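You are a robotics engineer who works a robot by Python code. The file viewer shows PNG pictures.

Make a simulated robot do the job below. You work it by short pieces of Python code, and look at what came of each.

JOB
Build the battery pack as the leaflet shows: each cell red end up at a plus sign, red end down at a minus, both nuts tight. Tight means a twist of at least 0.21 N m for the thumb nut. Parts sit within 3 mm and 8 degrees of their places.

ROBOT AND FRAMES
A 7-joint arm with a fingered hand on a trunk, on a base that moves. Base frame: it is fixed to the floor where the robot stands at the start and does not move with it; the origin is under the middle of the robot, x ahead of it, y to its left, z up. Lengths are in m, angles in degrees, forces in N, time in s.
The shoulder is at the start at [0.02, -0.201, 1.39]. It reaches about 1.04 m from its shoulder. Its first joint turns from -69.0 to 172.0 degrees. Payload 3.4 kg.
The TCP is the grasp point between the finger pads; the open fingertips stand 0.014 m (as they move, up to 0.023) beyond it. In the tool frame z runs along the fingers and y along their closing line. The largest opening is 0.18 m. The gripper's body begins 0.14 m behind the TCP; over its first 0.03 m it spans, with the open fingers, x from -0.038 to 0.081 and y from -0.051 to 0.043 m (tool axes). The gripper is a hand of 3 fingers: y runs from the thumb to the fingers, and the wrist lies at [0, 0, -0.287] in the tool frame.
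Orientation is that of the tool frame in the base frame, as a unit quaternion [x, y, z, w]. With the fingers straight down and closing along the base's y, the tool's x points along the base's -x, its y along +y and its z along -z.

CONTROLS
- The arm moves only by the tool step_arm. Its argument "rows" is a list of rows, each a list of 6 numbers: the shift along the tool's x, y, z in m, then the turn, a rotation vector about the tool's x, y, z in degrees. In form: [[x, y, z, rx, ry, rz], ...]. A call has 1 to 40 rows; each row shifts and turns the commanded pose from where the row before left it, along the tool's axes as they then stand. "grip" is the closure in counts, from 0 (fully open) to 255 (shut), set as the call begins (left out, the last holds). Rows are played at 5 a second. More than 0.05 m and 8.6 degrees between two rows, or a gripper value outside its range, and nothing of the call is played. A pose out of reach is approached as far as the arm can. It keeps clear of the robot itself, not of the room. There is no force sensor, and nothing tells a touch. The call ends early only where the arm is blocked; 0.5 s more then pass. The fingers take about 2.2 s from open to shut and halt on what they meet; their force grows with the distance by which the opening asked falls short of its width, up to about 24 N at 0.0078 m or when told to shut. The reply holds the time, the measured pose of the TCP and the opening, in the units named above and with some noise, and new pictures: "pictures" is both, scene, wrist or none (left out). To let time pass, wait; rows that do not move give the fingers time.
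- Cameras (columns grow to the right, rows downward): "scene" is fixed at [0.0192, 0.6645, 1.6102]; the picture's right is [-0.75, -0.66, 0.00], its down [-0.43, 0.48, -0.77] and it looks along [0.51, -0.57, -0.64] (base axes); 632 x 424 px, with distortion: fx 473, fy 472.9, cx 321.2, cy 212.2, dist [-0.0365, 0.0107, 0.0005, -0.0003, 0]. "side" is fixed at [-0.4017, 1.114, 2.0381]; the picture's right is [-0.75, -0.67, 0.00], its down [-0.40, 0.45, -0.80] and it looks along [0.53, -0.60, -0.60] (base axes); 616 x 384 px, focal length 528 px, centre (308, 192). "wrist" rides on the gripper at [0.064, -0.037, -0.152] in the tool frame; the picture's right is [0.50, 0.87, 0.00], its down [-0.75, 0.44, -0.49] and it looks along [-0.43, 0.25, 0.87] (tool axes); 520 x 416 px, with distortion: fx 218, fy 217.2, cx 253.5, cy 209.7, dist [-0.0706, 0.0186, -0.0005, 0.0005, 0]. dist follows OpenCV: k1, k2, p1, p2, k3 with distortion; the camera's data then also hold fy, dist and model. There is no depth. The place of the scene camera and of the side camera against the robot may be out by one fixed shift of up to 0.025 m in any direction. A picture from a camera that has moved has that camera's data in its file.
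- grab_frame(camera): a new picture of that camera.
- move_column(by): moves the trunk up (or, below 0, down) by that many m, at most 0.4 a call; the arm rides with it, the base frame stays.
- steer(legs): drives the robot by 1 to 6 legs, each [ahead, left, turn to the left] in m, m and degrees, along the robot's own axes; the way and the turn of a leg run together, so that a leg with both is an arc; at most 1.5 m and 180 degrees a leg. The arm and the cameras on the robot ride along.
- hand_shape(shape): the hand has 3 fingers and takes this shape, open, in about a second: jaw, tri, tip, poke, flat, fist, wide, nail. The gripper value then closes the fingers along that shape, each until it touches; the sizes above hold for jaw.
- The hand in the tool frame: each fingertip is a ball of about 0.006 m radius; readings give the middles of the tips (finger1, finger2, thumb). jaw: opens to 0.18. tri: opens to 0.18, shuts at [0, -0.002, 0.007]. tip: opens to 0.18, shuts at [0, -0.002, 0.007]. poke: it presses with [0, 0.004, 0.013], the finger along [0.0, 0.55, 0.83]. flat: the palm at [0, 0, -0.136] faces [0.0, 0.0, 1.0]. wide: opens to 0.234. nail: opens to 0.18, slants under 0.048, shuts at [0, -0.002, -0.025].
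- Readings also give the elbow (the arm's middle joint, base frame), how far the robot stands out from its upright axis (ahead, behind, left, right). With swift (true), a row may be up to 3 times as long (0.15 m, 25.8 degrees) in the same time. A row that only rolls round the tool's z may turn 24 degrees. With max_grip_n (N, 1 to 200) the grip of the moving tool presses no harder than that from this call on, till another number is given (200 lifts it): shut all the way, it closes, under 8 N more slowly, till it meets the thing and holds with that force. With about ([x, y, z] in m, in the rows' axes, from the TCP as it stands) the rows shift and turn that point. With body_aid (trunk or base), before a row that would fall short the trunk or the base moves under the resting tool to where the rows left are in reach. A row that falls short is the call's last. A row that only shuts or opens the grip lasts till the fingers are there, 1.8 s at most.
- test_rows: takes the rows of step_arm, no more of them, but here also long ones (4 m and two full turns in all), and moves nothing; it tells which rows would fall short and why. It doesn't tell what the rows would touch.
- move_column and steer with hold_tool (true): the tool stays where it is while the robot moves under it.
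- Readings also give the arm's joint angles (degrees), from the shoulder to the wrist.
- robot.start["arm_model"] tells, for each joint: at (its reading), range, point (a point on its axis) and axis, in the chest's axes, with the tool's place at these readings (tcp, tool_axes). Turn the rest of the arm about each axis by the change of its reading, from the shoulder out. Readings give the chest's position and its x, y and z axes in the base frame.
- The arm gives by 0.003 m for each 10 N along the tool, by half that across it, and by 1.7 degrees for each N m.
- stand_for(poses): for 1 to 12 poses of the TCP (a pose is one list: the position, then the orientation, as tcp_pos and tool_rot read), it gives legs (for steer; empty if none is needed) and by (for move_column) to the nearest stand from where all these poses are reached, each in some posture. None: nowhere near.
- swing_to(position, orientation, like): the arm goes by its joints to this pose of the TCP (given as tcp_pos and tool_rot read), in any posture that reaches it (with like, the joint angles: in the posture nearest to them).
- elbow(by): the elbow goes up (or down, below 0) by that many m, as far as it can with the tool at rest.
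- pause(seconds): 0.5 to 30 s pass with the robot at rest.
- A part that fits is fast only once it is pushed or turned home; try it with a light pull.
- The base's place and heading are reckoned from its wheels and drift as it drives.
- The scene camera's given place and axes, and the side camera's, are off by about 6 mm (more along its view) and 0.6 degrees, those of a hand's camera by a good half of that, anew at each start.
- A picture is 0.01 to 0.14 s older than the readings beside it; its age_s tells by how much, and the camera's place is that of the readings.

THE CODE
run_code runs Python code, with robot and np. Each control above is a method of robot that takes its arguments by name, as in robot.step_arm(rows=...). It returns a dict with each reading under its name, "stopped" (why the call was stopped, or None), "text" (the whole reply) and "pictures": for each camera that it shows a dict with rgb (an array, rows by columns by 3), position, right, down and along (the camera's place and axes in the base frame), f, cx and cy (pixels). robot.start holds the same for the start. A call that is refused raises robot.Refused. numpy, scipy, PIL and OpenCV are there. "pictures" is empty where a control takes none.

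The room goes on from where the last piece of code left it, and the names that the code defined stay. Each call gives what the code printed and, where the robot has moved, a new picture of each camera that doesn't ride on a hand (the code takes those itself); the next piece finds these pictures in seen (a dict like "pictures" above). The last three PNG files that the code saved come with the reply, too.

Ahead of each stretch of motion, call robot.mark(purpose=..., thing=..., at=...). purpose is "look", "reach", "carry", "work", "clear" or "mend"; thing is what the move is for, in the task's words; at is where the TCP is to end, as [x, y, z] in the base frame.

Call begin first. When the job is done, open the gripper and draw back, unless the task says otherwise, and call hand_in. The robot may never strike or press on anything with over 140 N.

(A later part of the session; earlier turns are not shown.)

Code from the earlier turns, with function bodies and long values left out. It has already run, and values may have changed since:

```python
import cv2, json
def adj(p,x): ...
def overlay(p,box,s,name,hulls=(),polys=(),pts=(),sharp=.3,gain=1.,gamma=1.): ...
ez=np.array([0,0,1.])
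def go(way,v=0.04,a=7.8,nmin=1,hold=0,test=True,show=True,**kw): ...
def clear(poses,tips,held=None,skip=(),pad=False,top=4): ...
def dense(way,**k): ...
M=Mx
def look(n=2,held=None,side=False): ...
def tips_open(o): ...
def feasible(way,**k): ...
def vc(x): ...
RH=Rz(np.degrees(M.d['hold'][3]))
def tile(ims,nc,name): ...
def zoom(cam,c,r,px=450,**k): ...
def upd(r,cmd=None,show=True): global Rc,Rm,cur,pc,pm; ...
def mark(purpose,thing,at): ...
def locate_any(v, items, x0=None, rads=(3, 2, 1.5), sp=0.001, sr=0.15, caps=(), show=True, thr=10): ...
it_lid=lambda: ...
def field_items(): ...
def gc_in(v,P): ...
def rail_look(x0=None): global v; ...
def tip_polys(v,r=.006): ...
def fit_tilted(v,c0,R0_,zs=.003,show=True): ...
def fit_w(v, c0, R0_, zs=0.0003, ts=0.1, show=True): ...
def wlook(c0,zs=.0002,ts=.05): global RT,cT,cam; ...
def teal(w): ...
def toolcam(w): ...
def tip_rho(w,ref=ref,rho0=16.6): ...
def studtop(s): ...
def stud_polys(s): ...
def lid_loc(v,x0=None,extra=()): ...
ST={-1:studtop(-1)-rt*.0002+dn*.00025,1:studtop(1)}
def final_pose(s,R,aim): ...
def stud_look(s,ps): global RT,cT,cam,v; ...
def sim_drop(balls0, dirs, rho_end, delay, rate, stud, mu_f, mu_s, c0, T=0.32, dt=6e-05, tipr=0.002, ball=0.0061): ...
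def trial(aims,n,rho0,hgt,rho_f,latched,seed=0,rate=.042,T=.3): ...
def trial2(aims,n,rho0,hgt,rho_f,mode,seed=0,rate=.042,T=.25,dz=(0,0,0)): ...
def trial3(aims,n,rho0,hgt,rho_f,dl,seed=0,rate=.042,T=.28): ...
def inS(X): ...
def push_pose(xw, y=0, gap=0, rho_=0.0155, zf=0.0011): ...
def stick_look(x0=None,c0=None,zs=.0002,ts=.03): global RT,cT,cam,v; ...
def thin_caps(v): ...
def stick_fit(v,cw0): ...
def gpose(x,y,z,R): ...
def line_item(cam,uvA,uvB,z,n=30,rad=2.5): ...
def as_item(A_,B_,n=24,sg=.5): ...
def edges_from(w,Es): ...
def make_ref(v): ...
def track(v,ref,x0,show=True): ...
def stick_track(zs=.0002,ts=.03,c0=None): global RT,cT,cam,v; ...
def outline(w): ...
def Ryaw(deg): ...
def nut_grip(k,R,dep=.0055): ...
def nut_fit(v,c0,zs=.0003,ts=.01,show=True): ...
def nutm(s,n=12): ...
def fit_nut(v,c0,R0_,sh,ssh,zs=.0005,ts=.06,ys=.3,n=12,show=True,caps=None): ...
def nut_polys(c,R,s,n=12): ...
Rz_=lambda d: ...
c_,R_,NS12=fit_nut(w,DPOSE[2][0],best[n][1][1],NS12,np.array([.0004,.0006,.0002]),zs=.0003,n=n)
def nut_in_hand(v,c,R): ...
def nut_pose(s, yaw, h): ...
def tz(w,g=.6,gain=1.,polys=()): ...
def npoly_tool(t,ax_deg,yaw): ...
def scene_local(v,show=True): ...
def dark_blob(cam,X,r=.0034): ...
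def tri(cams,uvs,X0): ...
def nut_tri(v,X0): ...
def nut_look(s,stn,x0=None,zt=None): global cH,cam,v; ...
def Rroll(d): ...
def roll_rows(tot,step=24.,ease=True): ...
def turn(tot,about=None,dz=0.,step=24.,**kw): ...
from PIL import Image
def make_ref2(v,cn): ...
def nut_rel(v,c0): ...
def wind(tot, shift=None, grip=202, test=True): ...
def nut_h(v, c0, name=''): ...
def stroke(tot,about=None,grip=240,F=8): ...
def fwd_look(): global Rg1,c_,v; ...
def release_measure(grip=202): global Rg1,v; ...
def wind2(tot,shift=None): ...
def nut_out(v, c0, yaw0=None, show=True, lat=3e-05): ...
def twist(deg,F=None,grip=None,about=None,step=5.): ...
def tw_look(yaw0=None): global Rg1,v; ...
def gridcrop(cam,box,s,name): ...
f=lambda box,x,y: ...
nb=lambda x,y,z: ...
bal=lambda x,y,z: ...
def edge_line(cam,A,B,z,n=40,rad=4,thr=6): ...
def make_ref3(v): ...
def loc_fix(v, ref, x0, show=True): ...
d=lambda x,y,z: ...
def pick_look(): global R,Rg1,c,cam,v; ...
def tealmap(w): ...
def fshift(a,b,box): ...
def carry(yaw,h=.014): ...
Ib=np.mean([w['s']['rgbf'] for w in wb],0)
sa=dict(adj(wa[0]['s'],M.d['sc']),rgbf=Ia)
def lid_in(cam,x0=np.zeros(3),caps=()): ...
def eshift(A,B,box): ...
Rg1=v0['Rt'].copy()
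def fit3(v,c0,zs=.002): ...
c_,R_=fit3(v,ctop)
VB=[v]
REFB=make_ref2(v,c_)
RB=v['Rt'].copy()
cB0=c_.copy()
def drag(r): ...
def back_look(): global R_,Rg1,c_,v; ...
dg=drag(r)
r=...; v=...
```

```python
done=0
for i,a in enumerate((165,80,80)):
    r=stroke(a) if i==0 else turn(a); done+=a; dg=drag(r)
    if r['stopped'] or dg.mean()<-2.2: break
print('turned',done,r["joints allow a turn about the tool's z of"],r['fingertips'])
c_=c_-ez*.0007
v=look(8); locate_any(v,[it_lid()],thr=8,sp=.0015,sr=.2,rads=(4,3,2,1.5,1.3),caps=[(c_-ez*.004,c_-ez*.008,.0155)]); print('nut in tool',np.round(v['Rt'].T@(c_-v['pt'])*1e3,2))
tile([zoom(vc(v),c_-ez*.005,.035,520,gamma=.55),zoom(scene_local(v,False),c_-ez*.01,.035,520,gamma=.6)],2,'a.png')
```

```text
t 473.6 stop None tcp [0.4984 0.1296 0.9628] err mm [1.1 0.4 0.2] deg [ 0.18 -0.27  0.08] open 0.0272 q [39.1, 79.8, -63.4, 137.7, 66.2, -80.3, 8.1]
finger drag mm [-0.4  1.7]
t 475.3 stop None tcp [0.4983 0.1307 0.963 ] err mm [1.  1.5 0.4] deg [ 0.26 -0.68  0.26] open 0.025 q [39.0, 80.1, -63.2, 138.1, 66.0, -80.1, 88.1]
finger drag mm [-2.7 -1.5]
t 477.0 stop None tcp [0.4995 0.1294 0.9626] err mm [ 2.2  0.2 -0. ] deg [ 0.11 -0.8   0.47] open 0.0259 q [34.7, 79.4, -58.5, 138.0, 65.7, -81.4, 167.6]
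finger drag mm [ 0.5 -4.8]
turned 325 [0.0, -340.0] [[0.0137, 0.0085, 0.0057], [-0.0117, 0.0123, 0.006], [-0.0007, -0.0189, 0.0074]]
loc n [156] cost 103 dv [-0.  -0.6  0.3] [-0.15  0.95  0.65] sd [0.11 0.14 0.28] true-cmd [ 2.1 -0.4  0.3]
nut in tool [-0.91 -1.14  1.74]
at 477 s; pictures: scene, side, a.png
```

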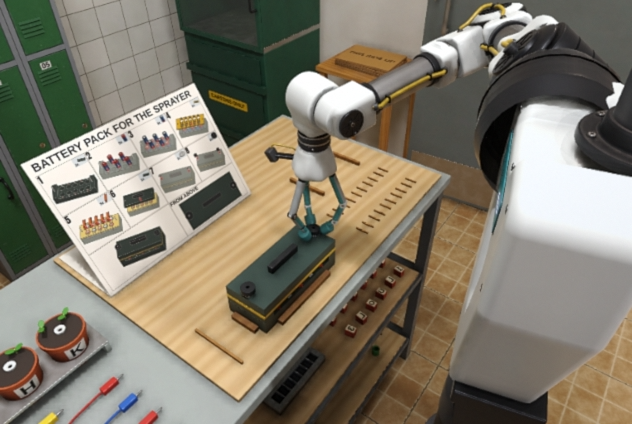

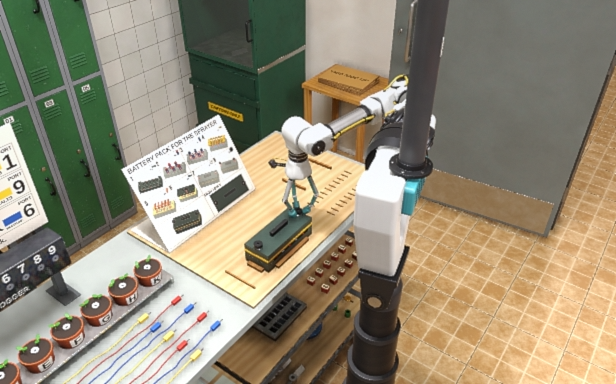

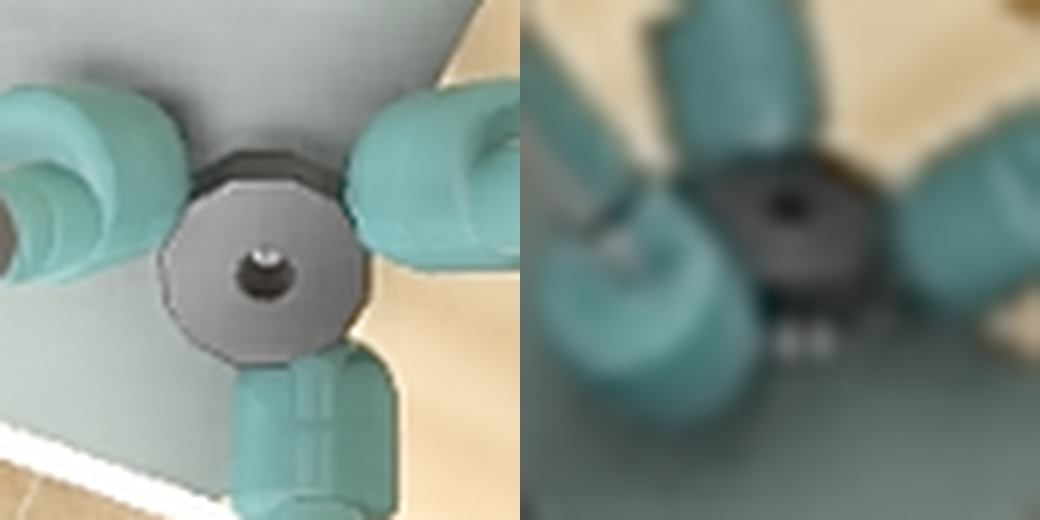

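```python
va=release_measure(); c_,R_=fit3(v,c_,zs=.001)
sh=(c_-v['Rt']@np.array([0,0,.002]))-v['pt']; print('shift',np.round(sh*1e3,2))
r=wind2(-90,sh if np.linalg.norm(sh)>.001 else None)
v=look(8); locate_any(v,[it_lid()],thr=8,sp=.0015,sr=.2,rads=(4,3,2,1.5,1.3),caps=[(c_-ez*.004,c_-ez*.008,.0155)]); cam=vc(v); c_,R_=fit3(v,c_,zs=.001)
P_=nut_polys(c_,R_,NS12)
tile([zoom(cam,c_-ez*.005,.035,520,gamma=.55),zoom(cam,c_-ez*.005,.035,520,gamma=.55,polys=P_),zoom(scene_local(v,False),c_-ez*.01,.035,520,gamma=.6,polys=P_)],3,'a.png')
```

```text
t 478.4 stop None tcp [0.4978 0.1289 0.9634] err mm [ 0.5 -0.3  0.8] deg [ 0.11 -0.57 -0.11] open 0.0365 q [34.7, 79.5, -58.4, 138.2, 65.8, -81.4, 168.2]
track n 3043 cost 1065 sd [0.01 0.02 0.02] tilt [-0.01  0.02 -0.72]
spring-back deg [-0.01   0.022 -0.719] -> twist 0.42 N m moved mm [-0.38  1.19  0.68]
cost 0.44 in tool [0.14 0.17 2.52] vs tip [ 0.57 -0.15  8.27] yaw 16.5
shift [ 0.13 -0.17 -0.52]
t 480.1 stop None tcp [0.4987 0.1298 0.9652] err mm [1.4 0.6 2.6] deg [ 0.32 -0.49 -0.16] open 0.0364 q [38.7, 80.1, -62.9, 138.0, 66.2, -80.1, 78.3]
loc n [93] cost 26 dv [-0.2 -0.1 -0.8] [ 0.1  -0.12  0.43] sd [0.14 0.15 0.27] true-cmd [1.2 0.5 1.8]
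cost 0.21 in tool [-0.24  0.47  3.52] vs tip [ 0.2  -0.67  8.3 ] yaw 16.3
at 480 s; pictures: scene, side, a.png
```

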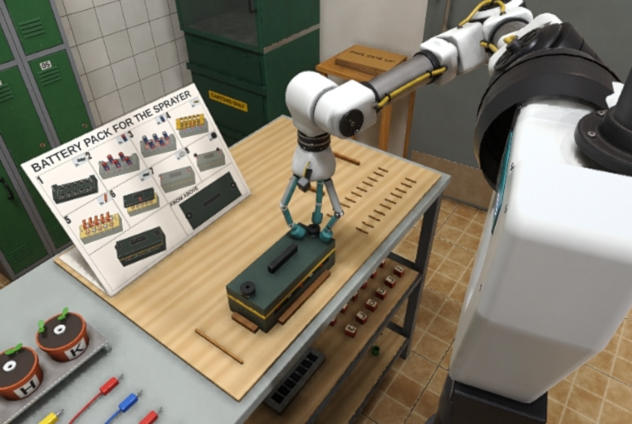

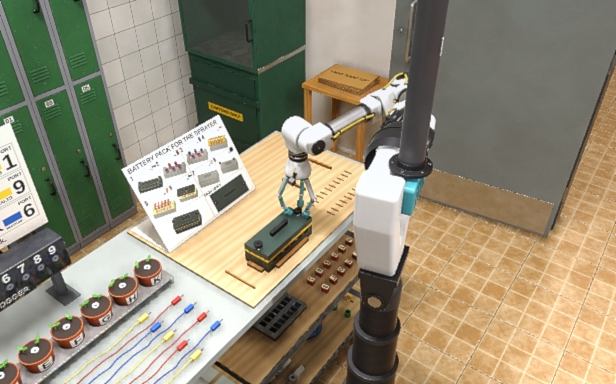

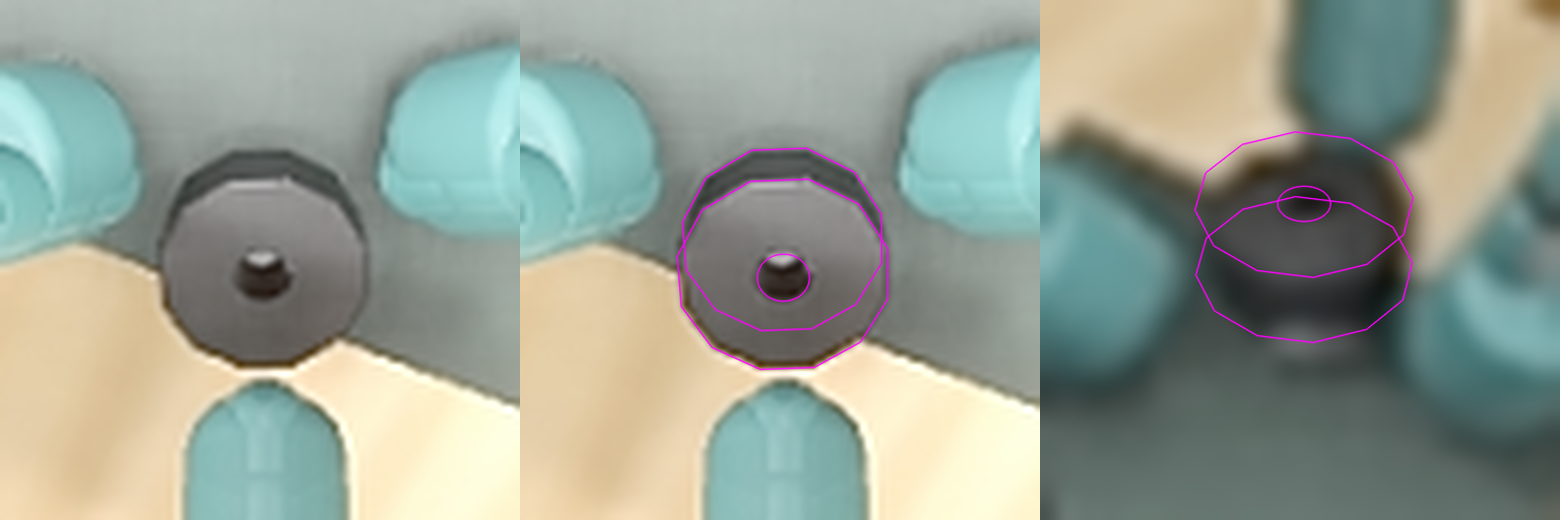

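```python
way=[(pc+ez*.04,Rc,.025),(pc+ez*.10+RH@np.array([.005,-.02,0]),Rc),(pc+ez*.16+RH@np.array([.02,-.09,0]),Rc)]
ok,txt=feasible(way); print(ok,txt); print(clear(dense(way)[5:],tips_open(.12),top=4)); assert ok
mark('clear','second thumb nut',way[-1][0])
r=go(way,grip=0,hold=3)
v=look(8,side=True)
Image.fromarray(np.clip(v['w']['rgbf'],0,255).astype(np.uint8)).resize((1040,832),Image.LANCZOS).save('a.png')
Image.fromarray(np.clip(v['s']['rgbf'],0,255).astype(np.uint8)).resize((1264,848),Image.LANCZOS).save('b.png')
s_=adj(v['s'],M.d['sc']); Image.fromarray(overlay(s_,(205,200,355,345),7,'tmp.jpg',gamma=.7)).save('c.png')
```

```text
True every row is in reach
[('lid', np.float64(42.9), 0), ('link13', np.float64(55.3), 0), ('link14', np.float64(56.9), 0), ('tabs', np.float64(60.2), 0)]
t 481.9 stop None tcp [0.5252 0.0424 1.1235] err mm [-0.4  0.9  0.9] deg [ 0.4  -0.57 -0.24] open 0.1798 q [51.0, 95.3, -48.2, 136.1, 93.8, -89.1, 62.5]
at 482 s; pictures: scene, side, a.png, b.png, c.png
```

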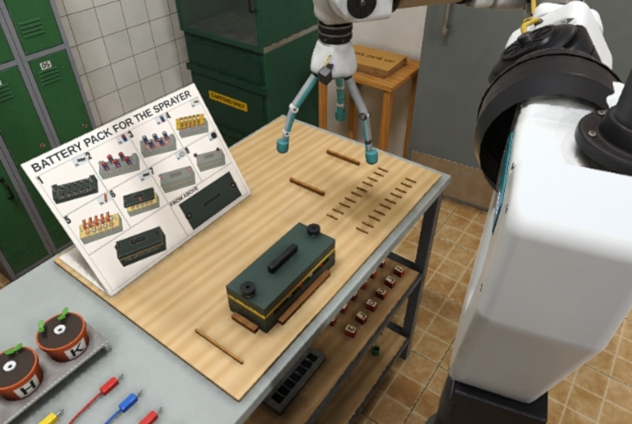

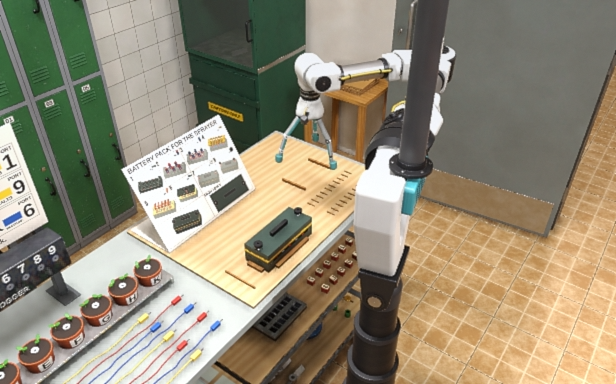

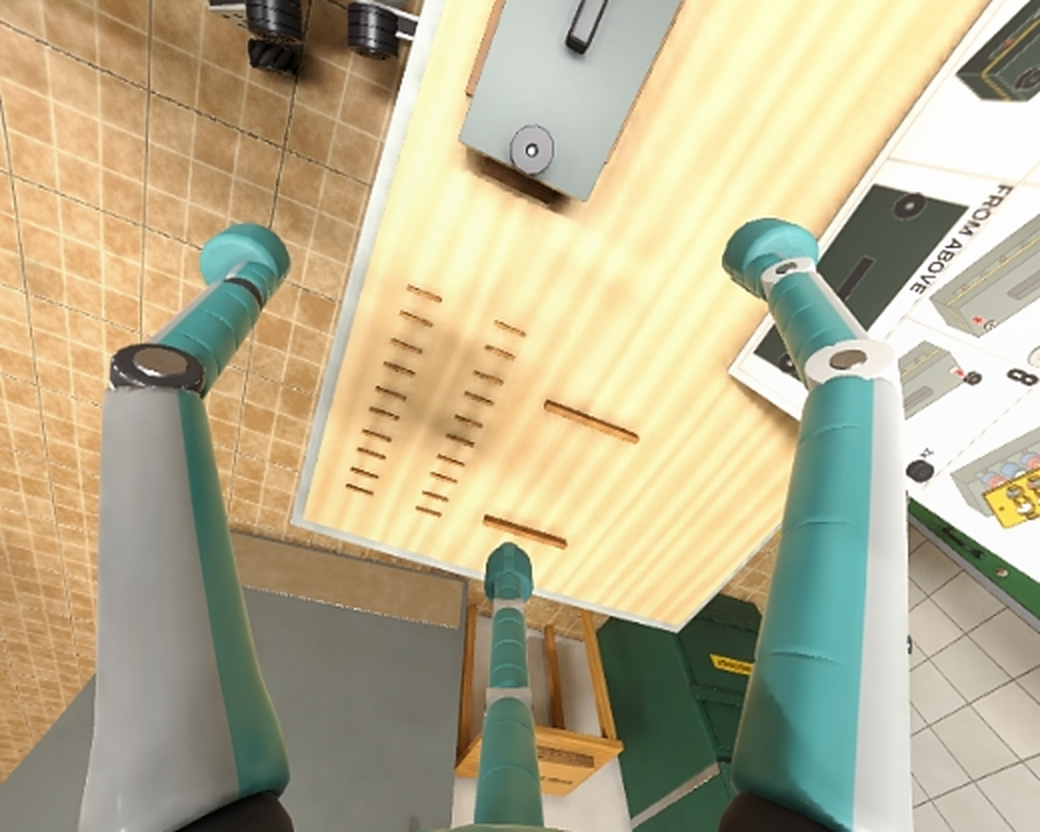

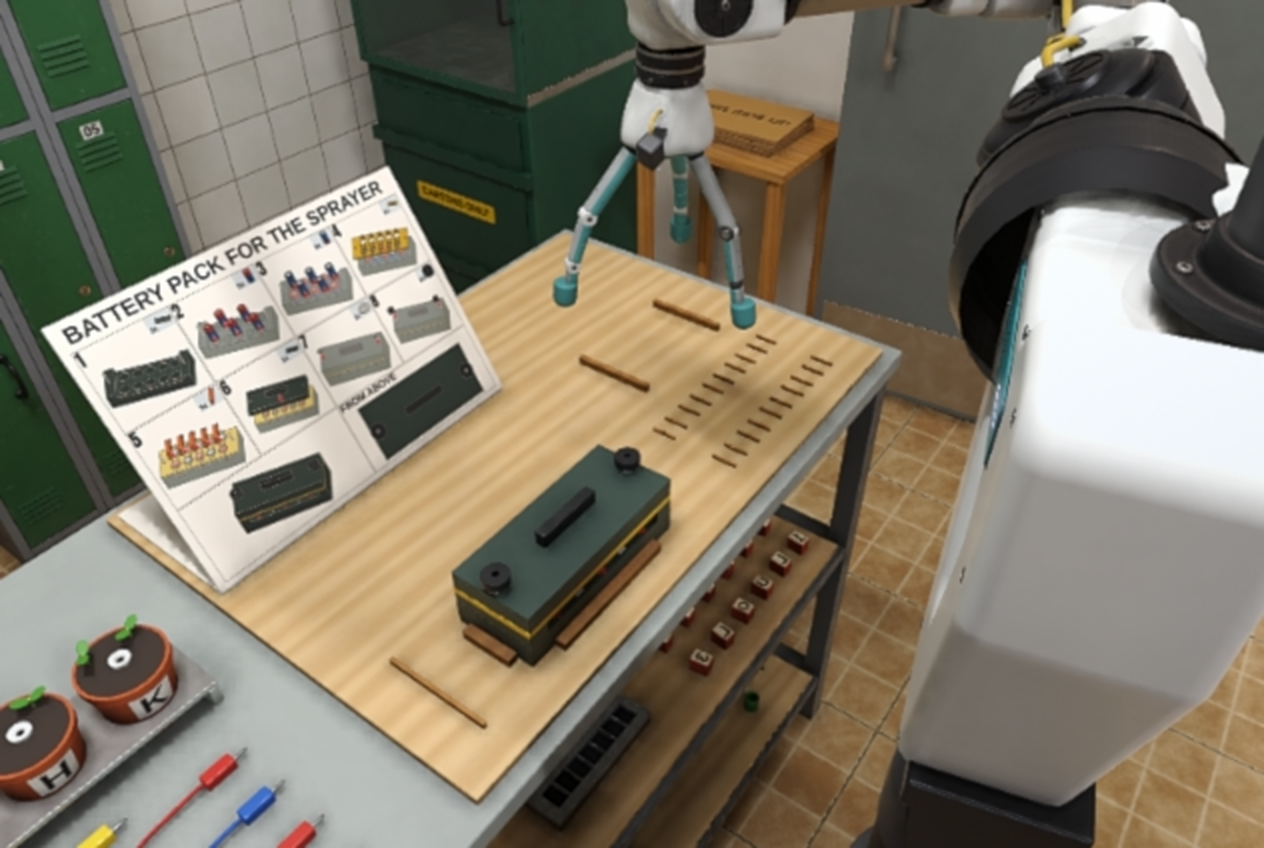

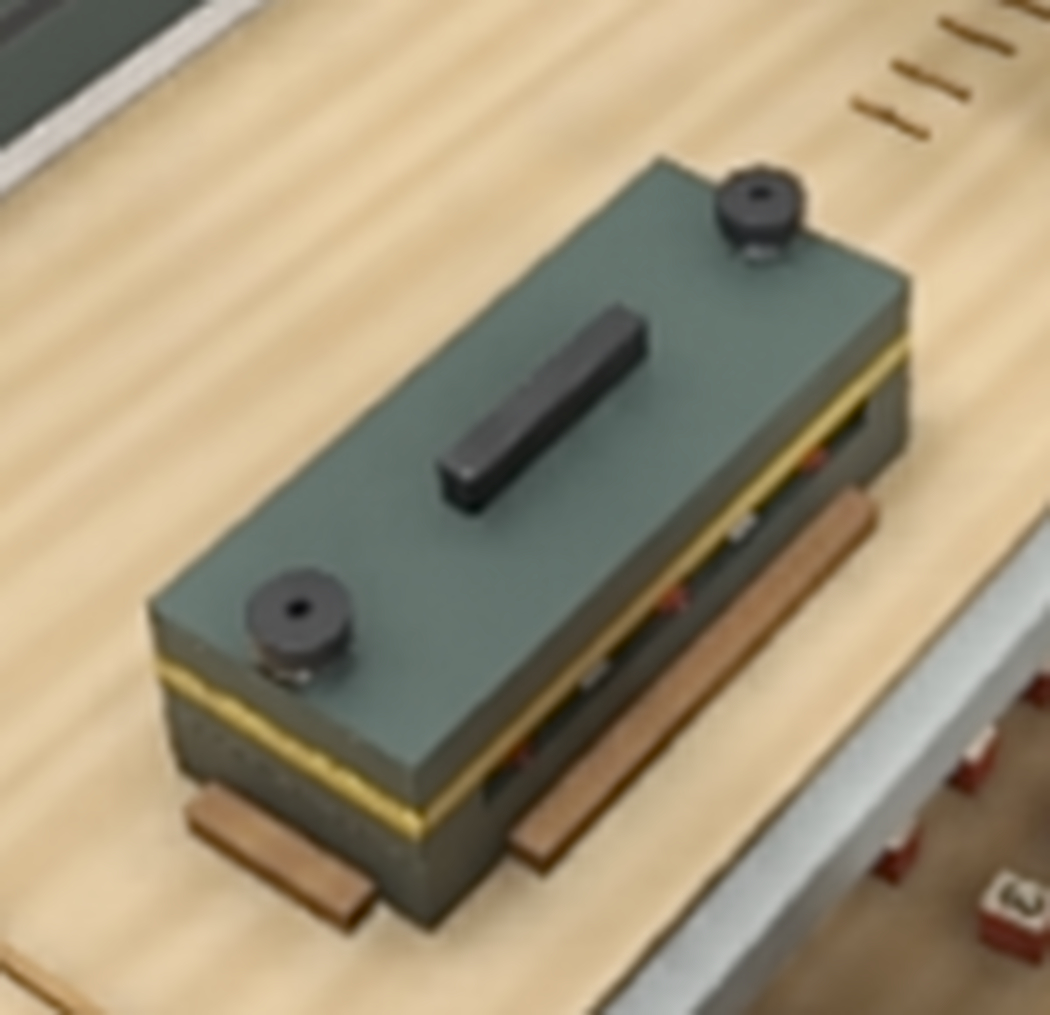

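```python
Ic=v['s']['rgbf']; sc_=dict(sa,rgbf=Ic)
x,n_,co,a,b=lid_in(sc_,caps=[(ST[1],ST[1]+ez*.008,.02),(ST[-1],ST[-1]+ez*.008,.02)]); print('lid',np.round(x[:2]*1e3,2),'%.2f deg'%np.degrees(x[2]),n_,'%.0f'%co)
for nm,bx in (('nut A',(238,279,258,299)),('lid left corner',(220,278,236,292)),('holder near corner',(258,324,276,338)),('lid far corner',(288,216,303,232)),('holder far corner',(328,256,340,268))): print(nm,eshift(Ib,Ic,bx))
I0=robot.start['pictures']['scene']['rgb'].astype(np.float32)
for nm,bx in (('pot K',(30,305,95,365)),('tray',(85,330,120,360)),('leaflet',(40,130,170,270)),('plugs',(90,370,165,420)),('board corner',(225,380,255,405))): print(nm,eshift(I0,Ic,bx))
tile([cv2.resize(np.clip(I,0,255).astype(np.uint8),(790,530),interpolation=cv2.INTER_CUBIC) for I in (I0,Ic)],2,'a.png')
```

```text
lid [-0.47 -1.08] -0.64 deg 207 73
nut A (array([-0.009, -0.439], dtype=float32), 0.917)
lid left corner (array([ 0.14, -0.44], dtype=float32), 0.985)
holder near corner (array([-0.049, -0.237], dtype=float32), 0.987)
lid far corner (array([ 0.404, -0.09 ], dtype=float32), 0.986)
holder far corner (array([0.32, 0.08], dtype=float32), 0.96)
pot K (array([-0.047,  0.019], dtype=float32), 0.997)
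tray (array([-0.012, -0.01 ], dtype=float32), 0.996)
leaflet (array([-0.015,  0.01 ], dtype=float32), 0.995)
plugs (array([-0.047,  0.038], dtype=float32), 0.997)
board corner (array([-0.043,  0.002], dtype=float32), 0.998)
at 482 s; pictures: a.png
```

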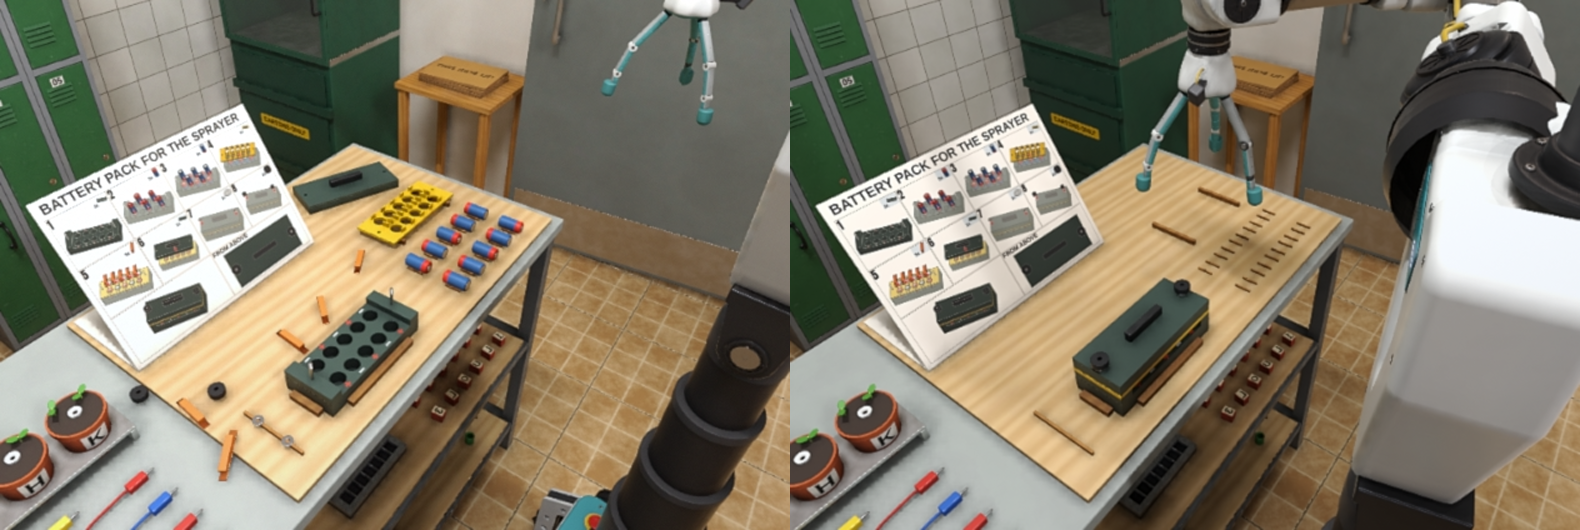

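Request:
hand_in()

```text
Handed in.
```

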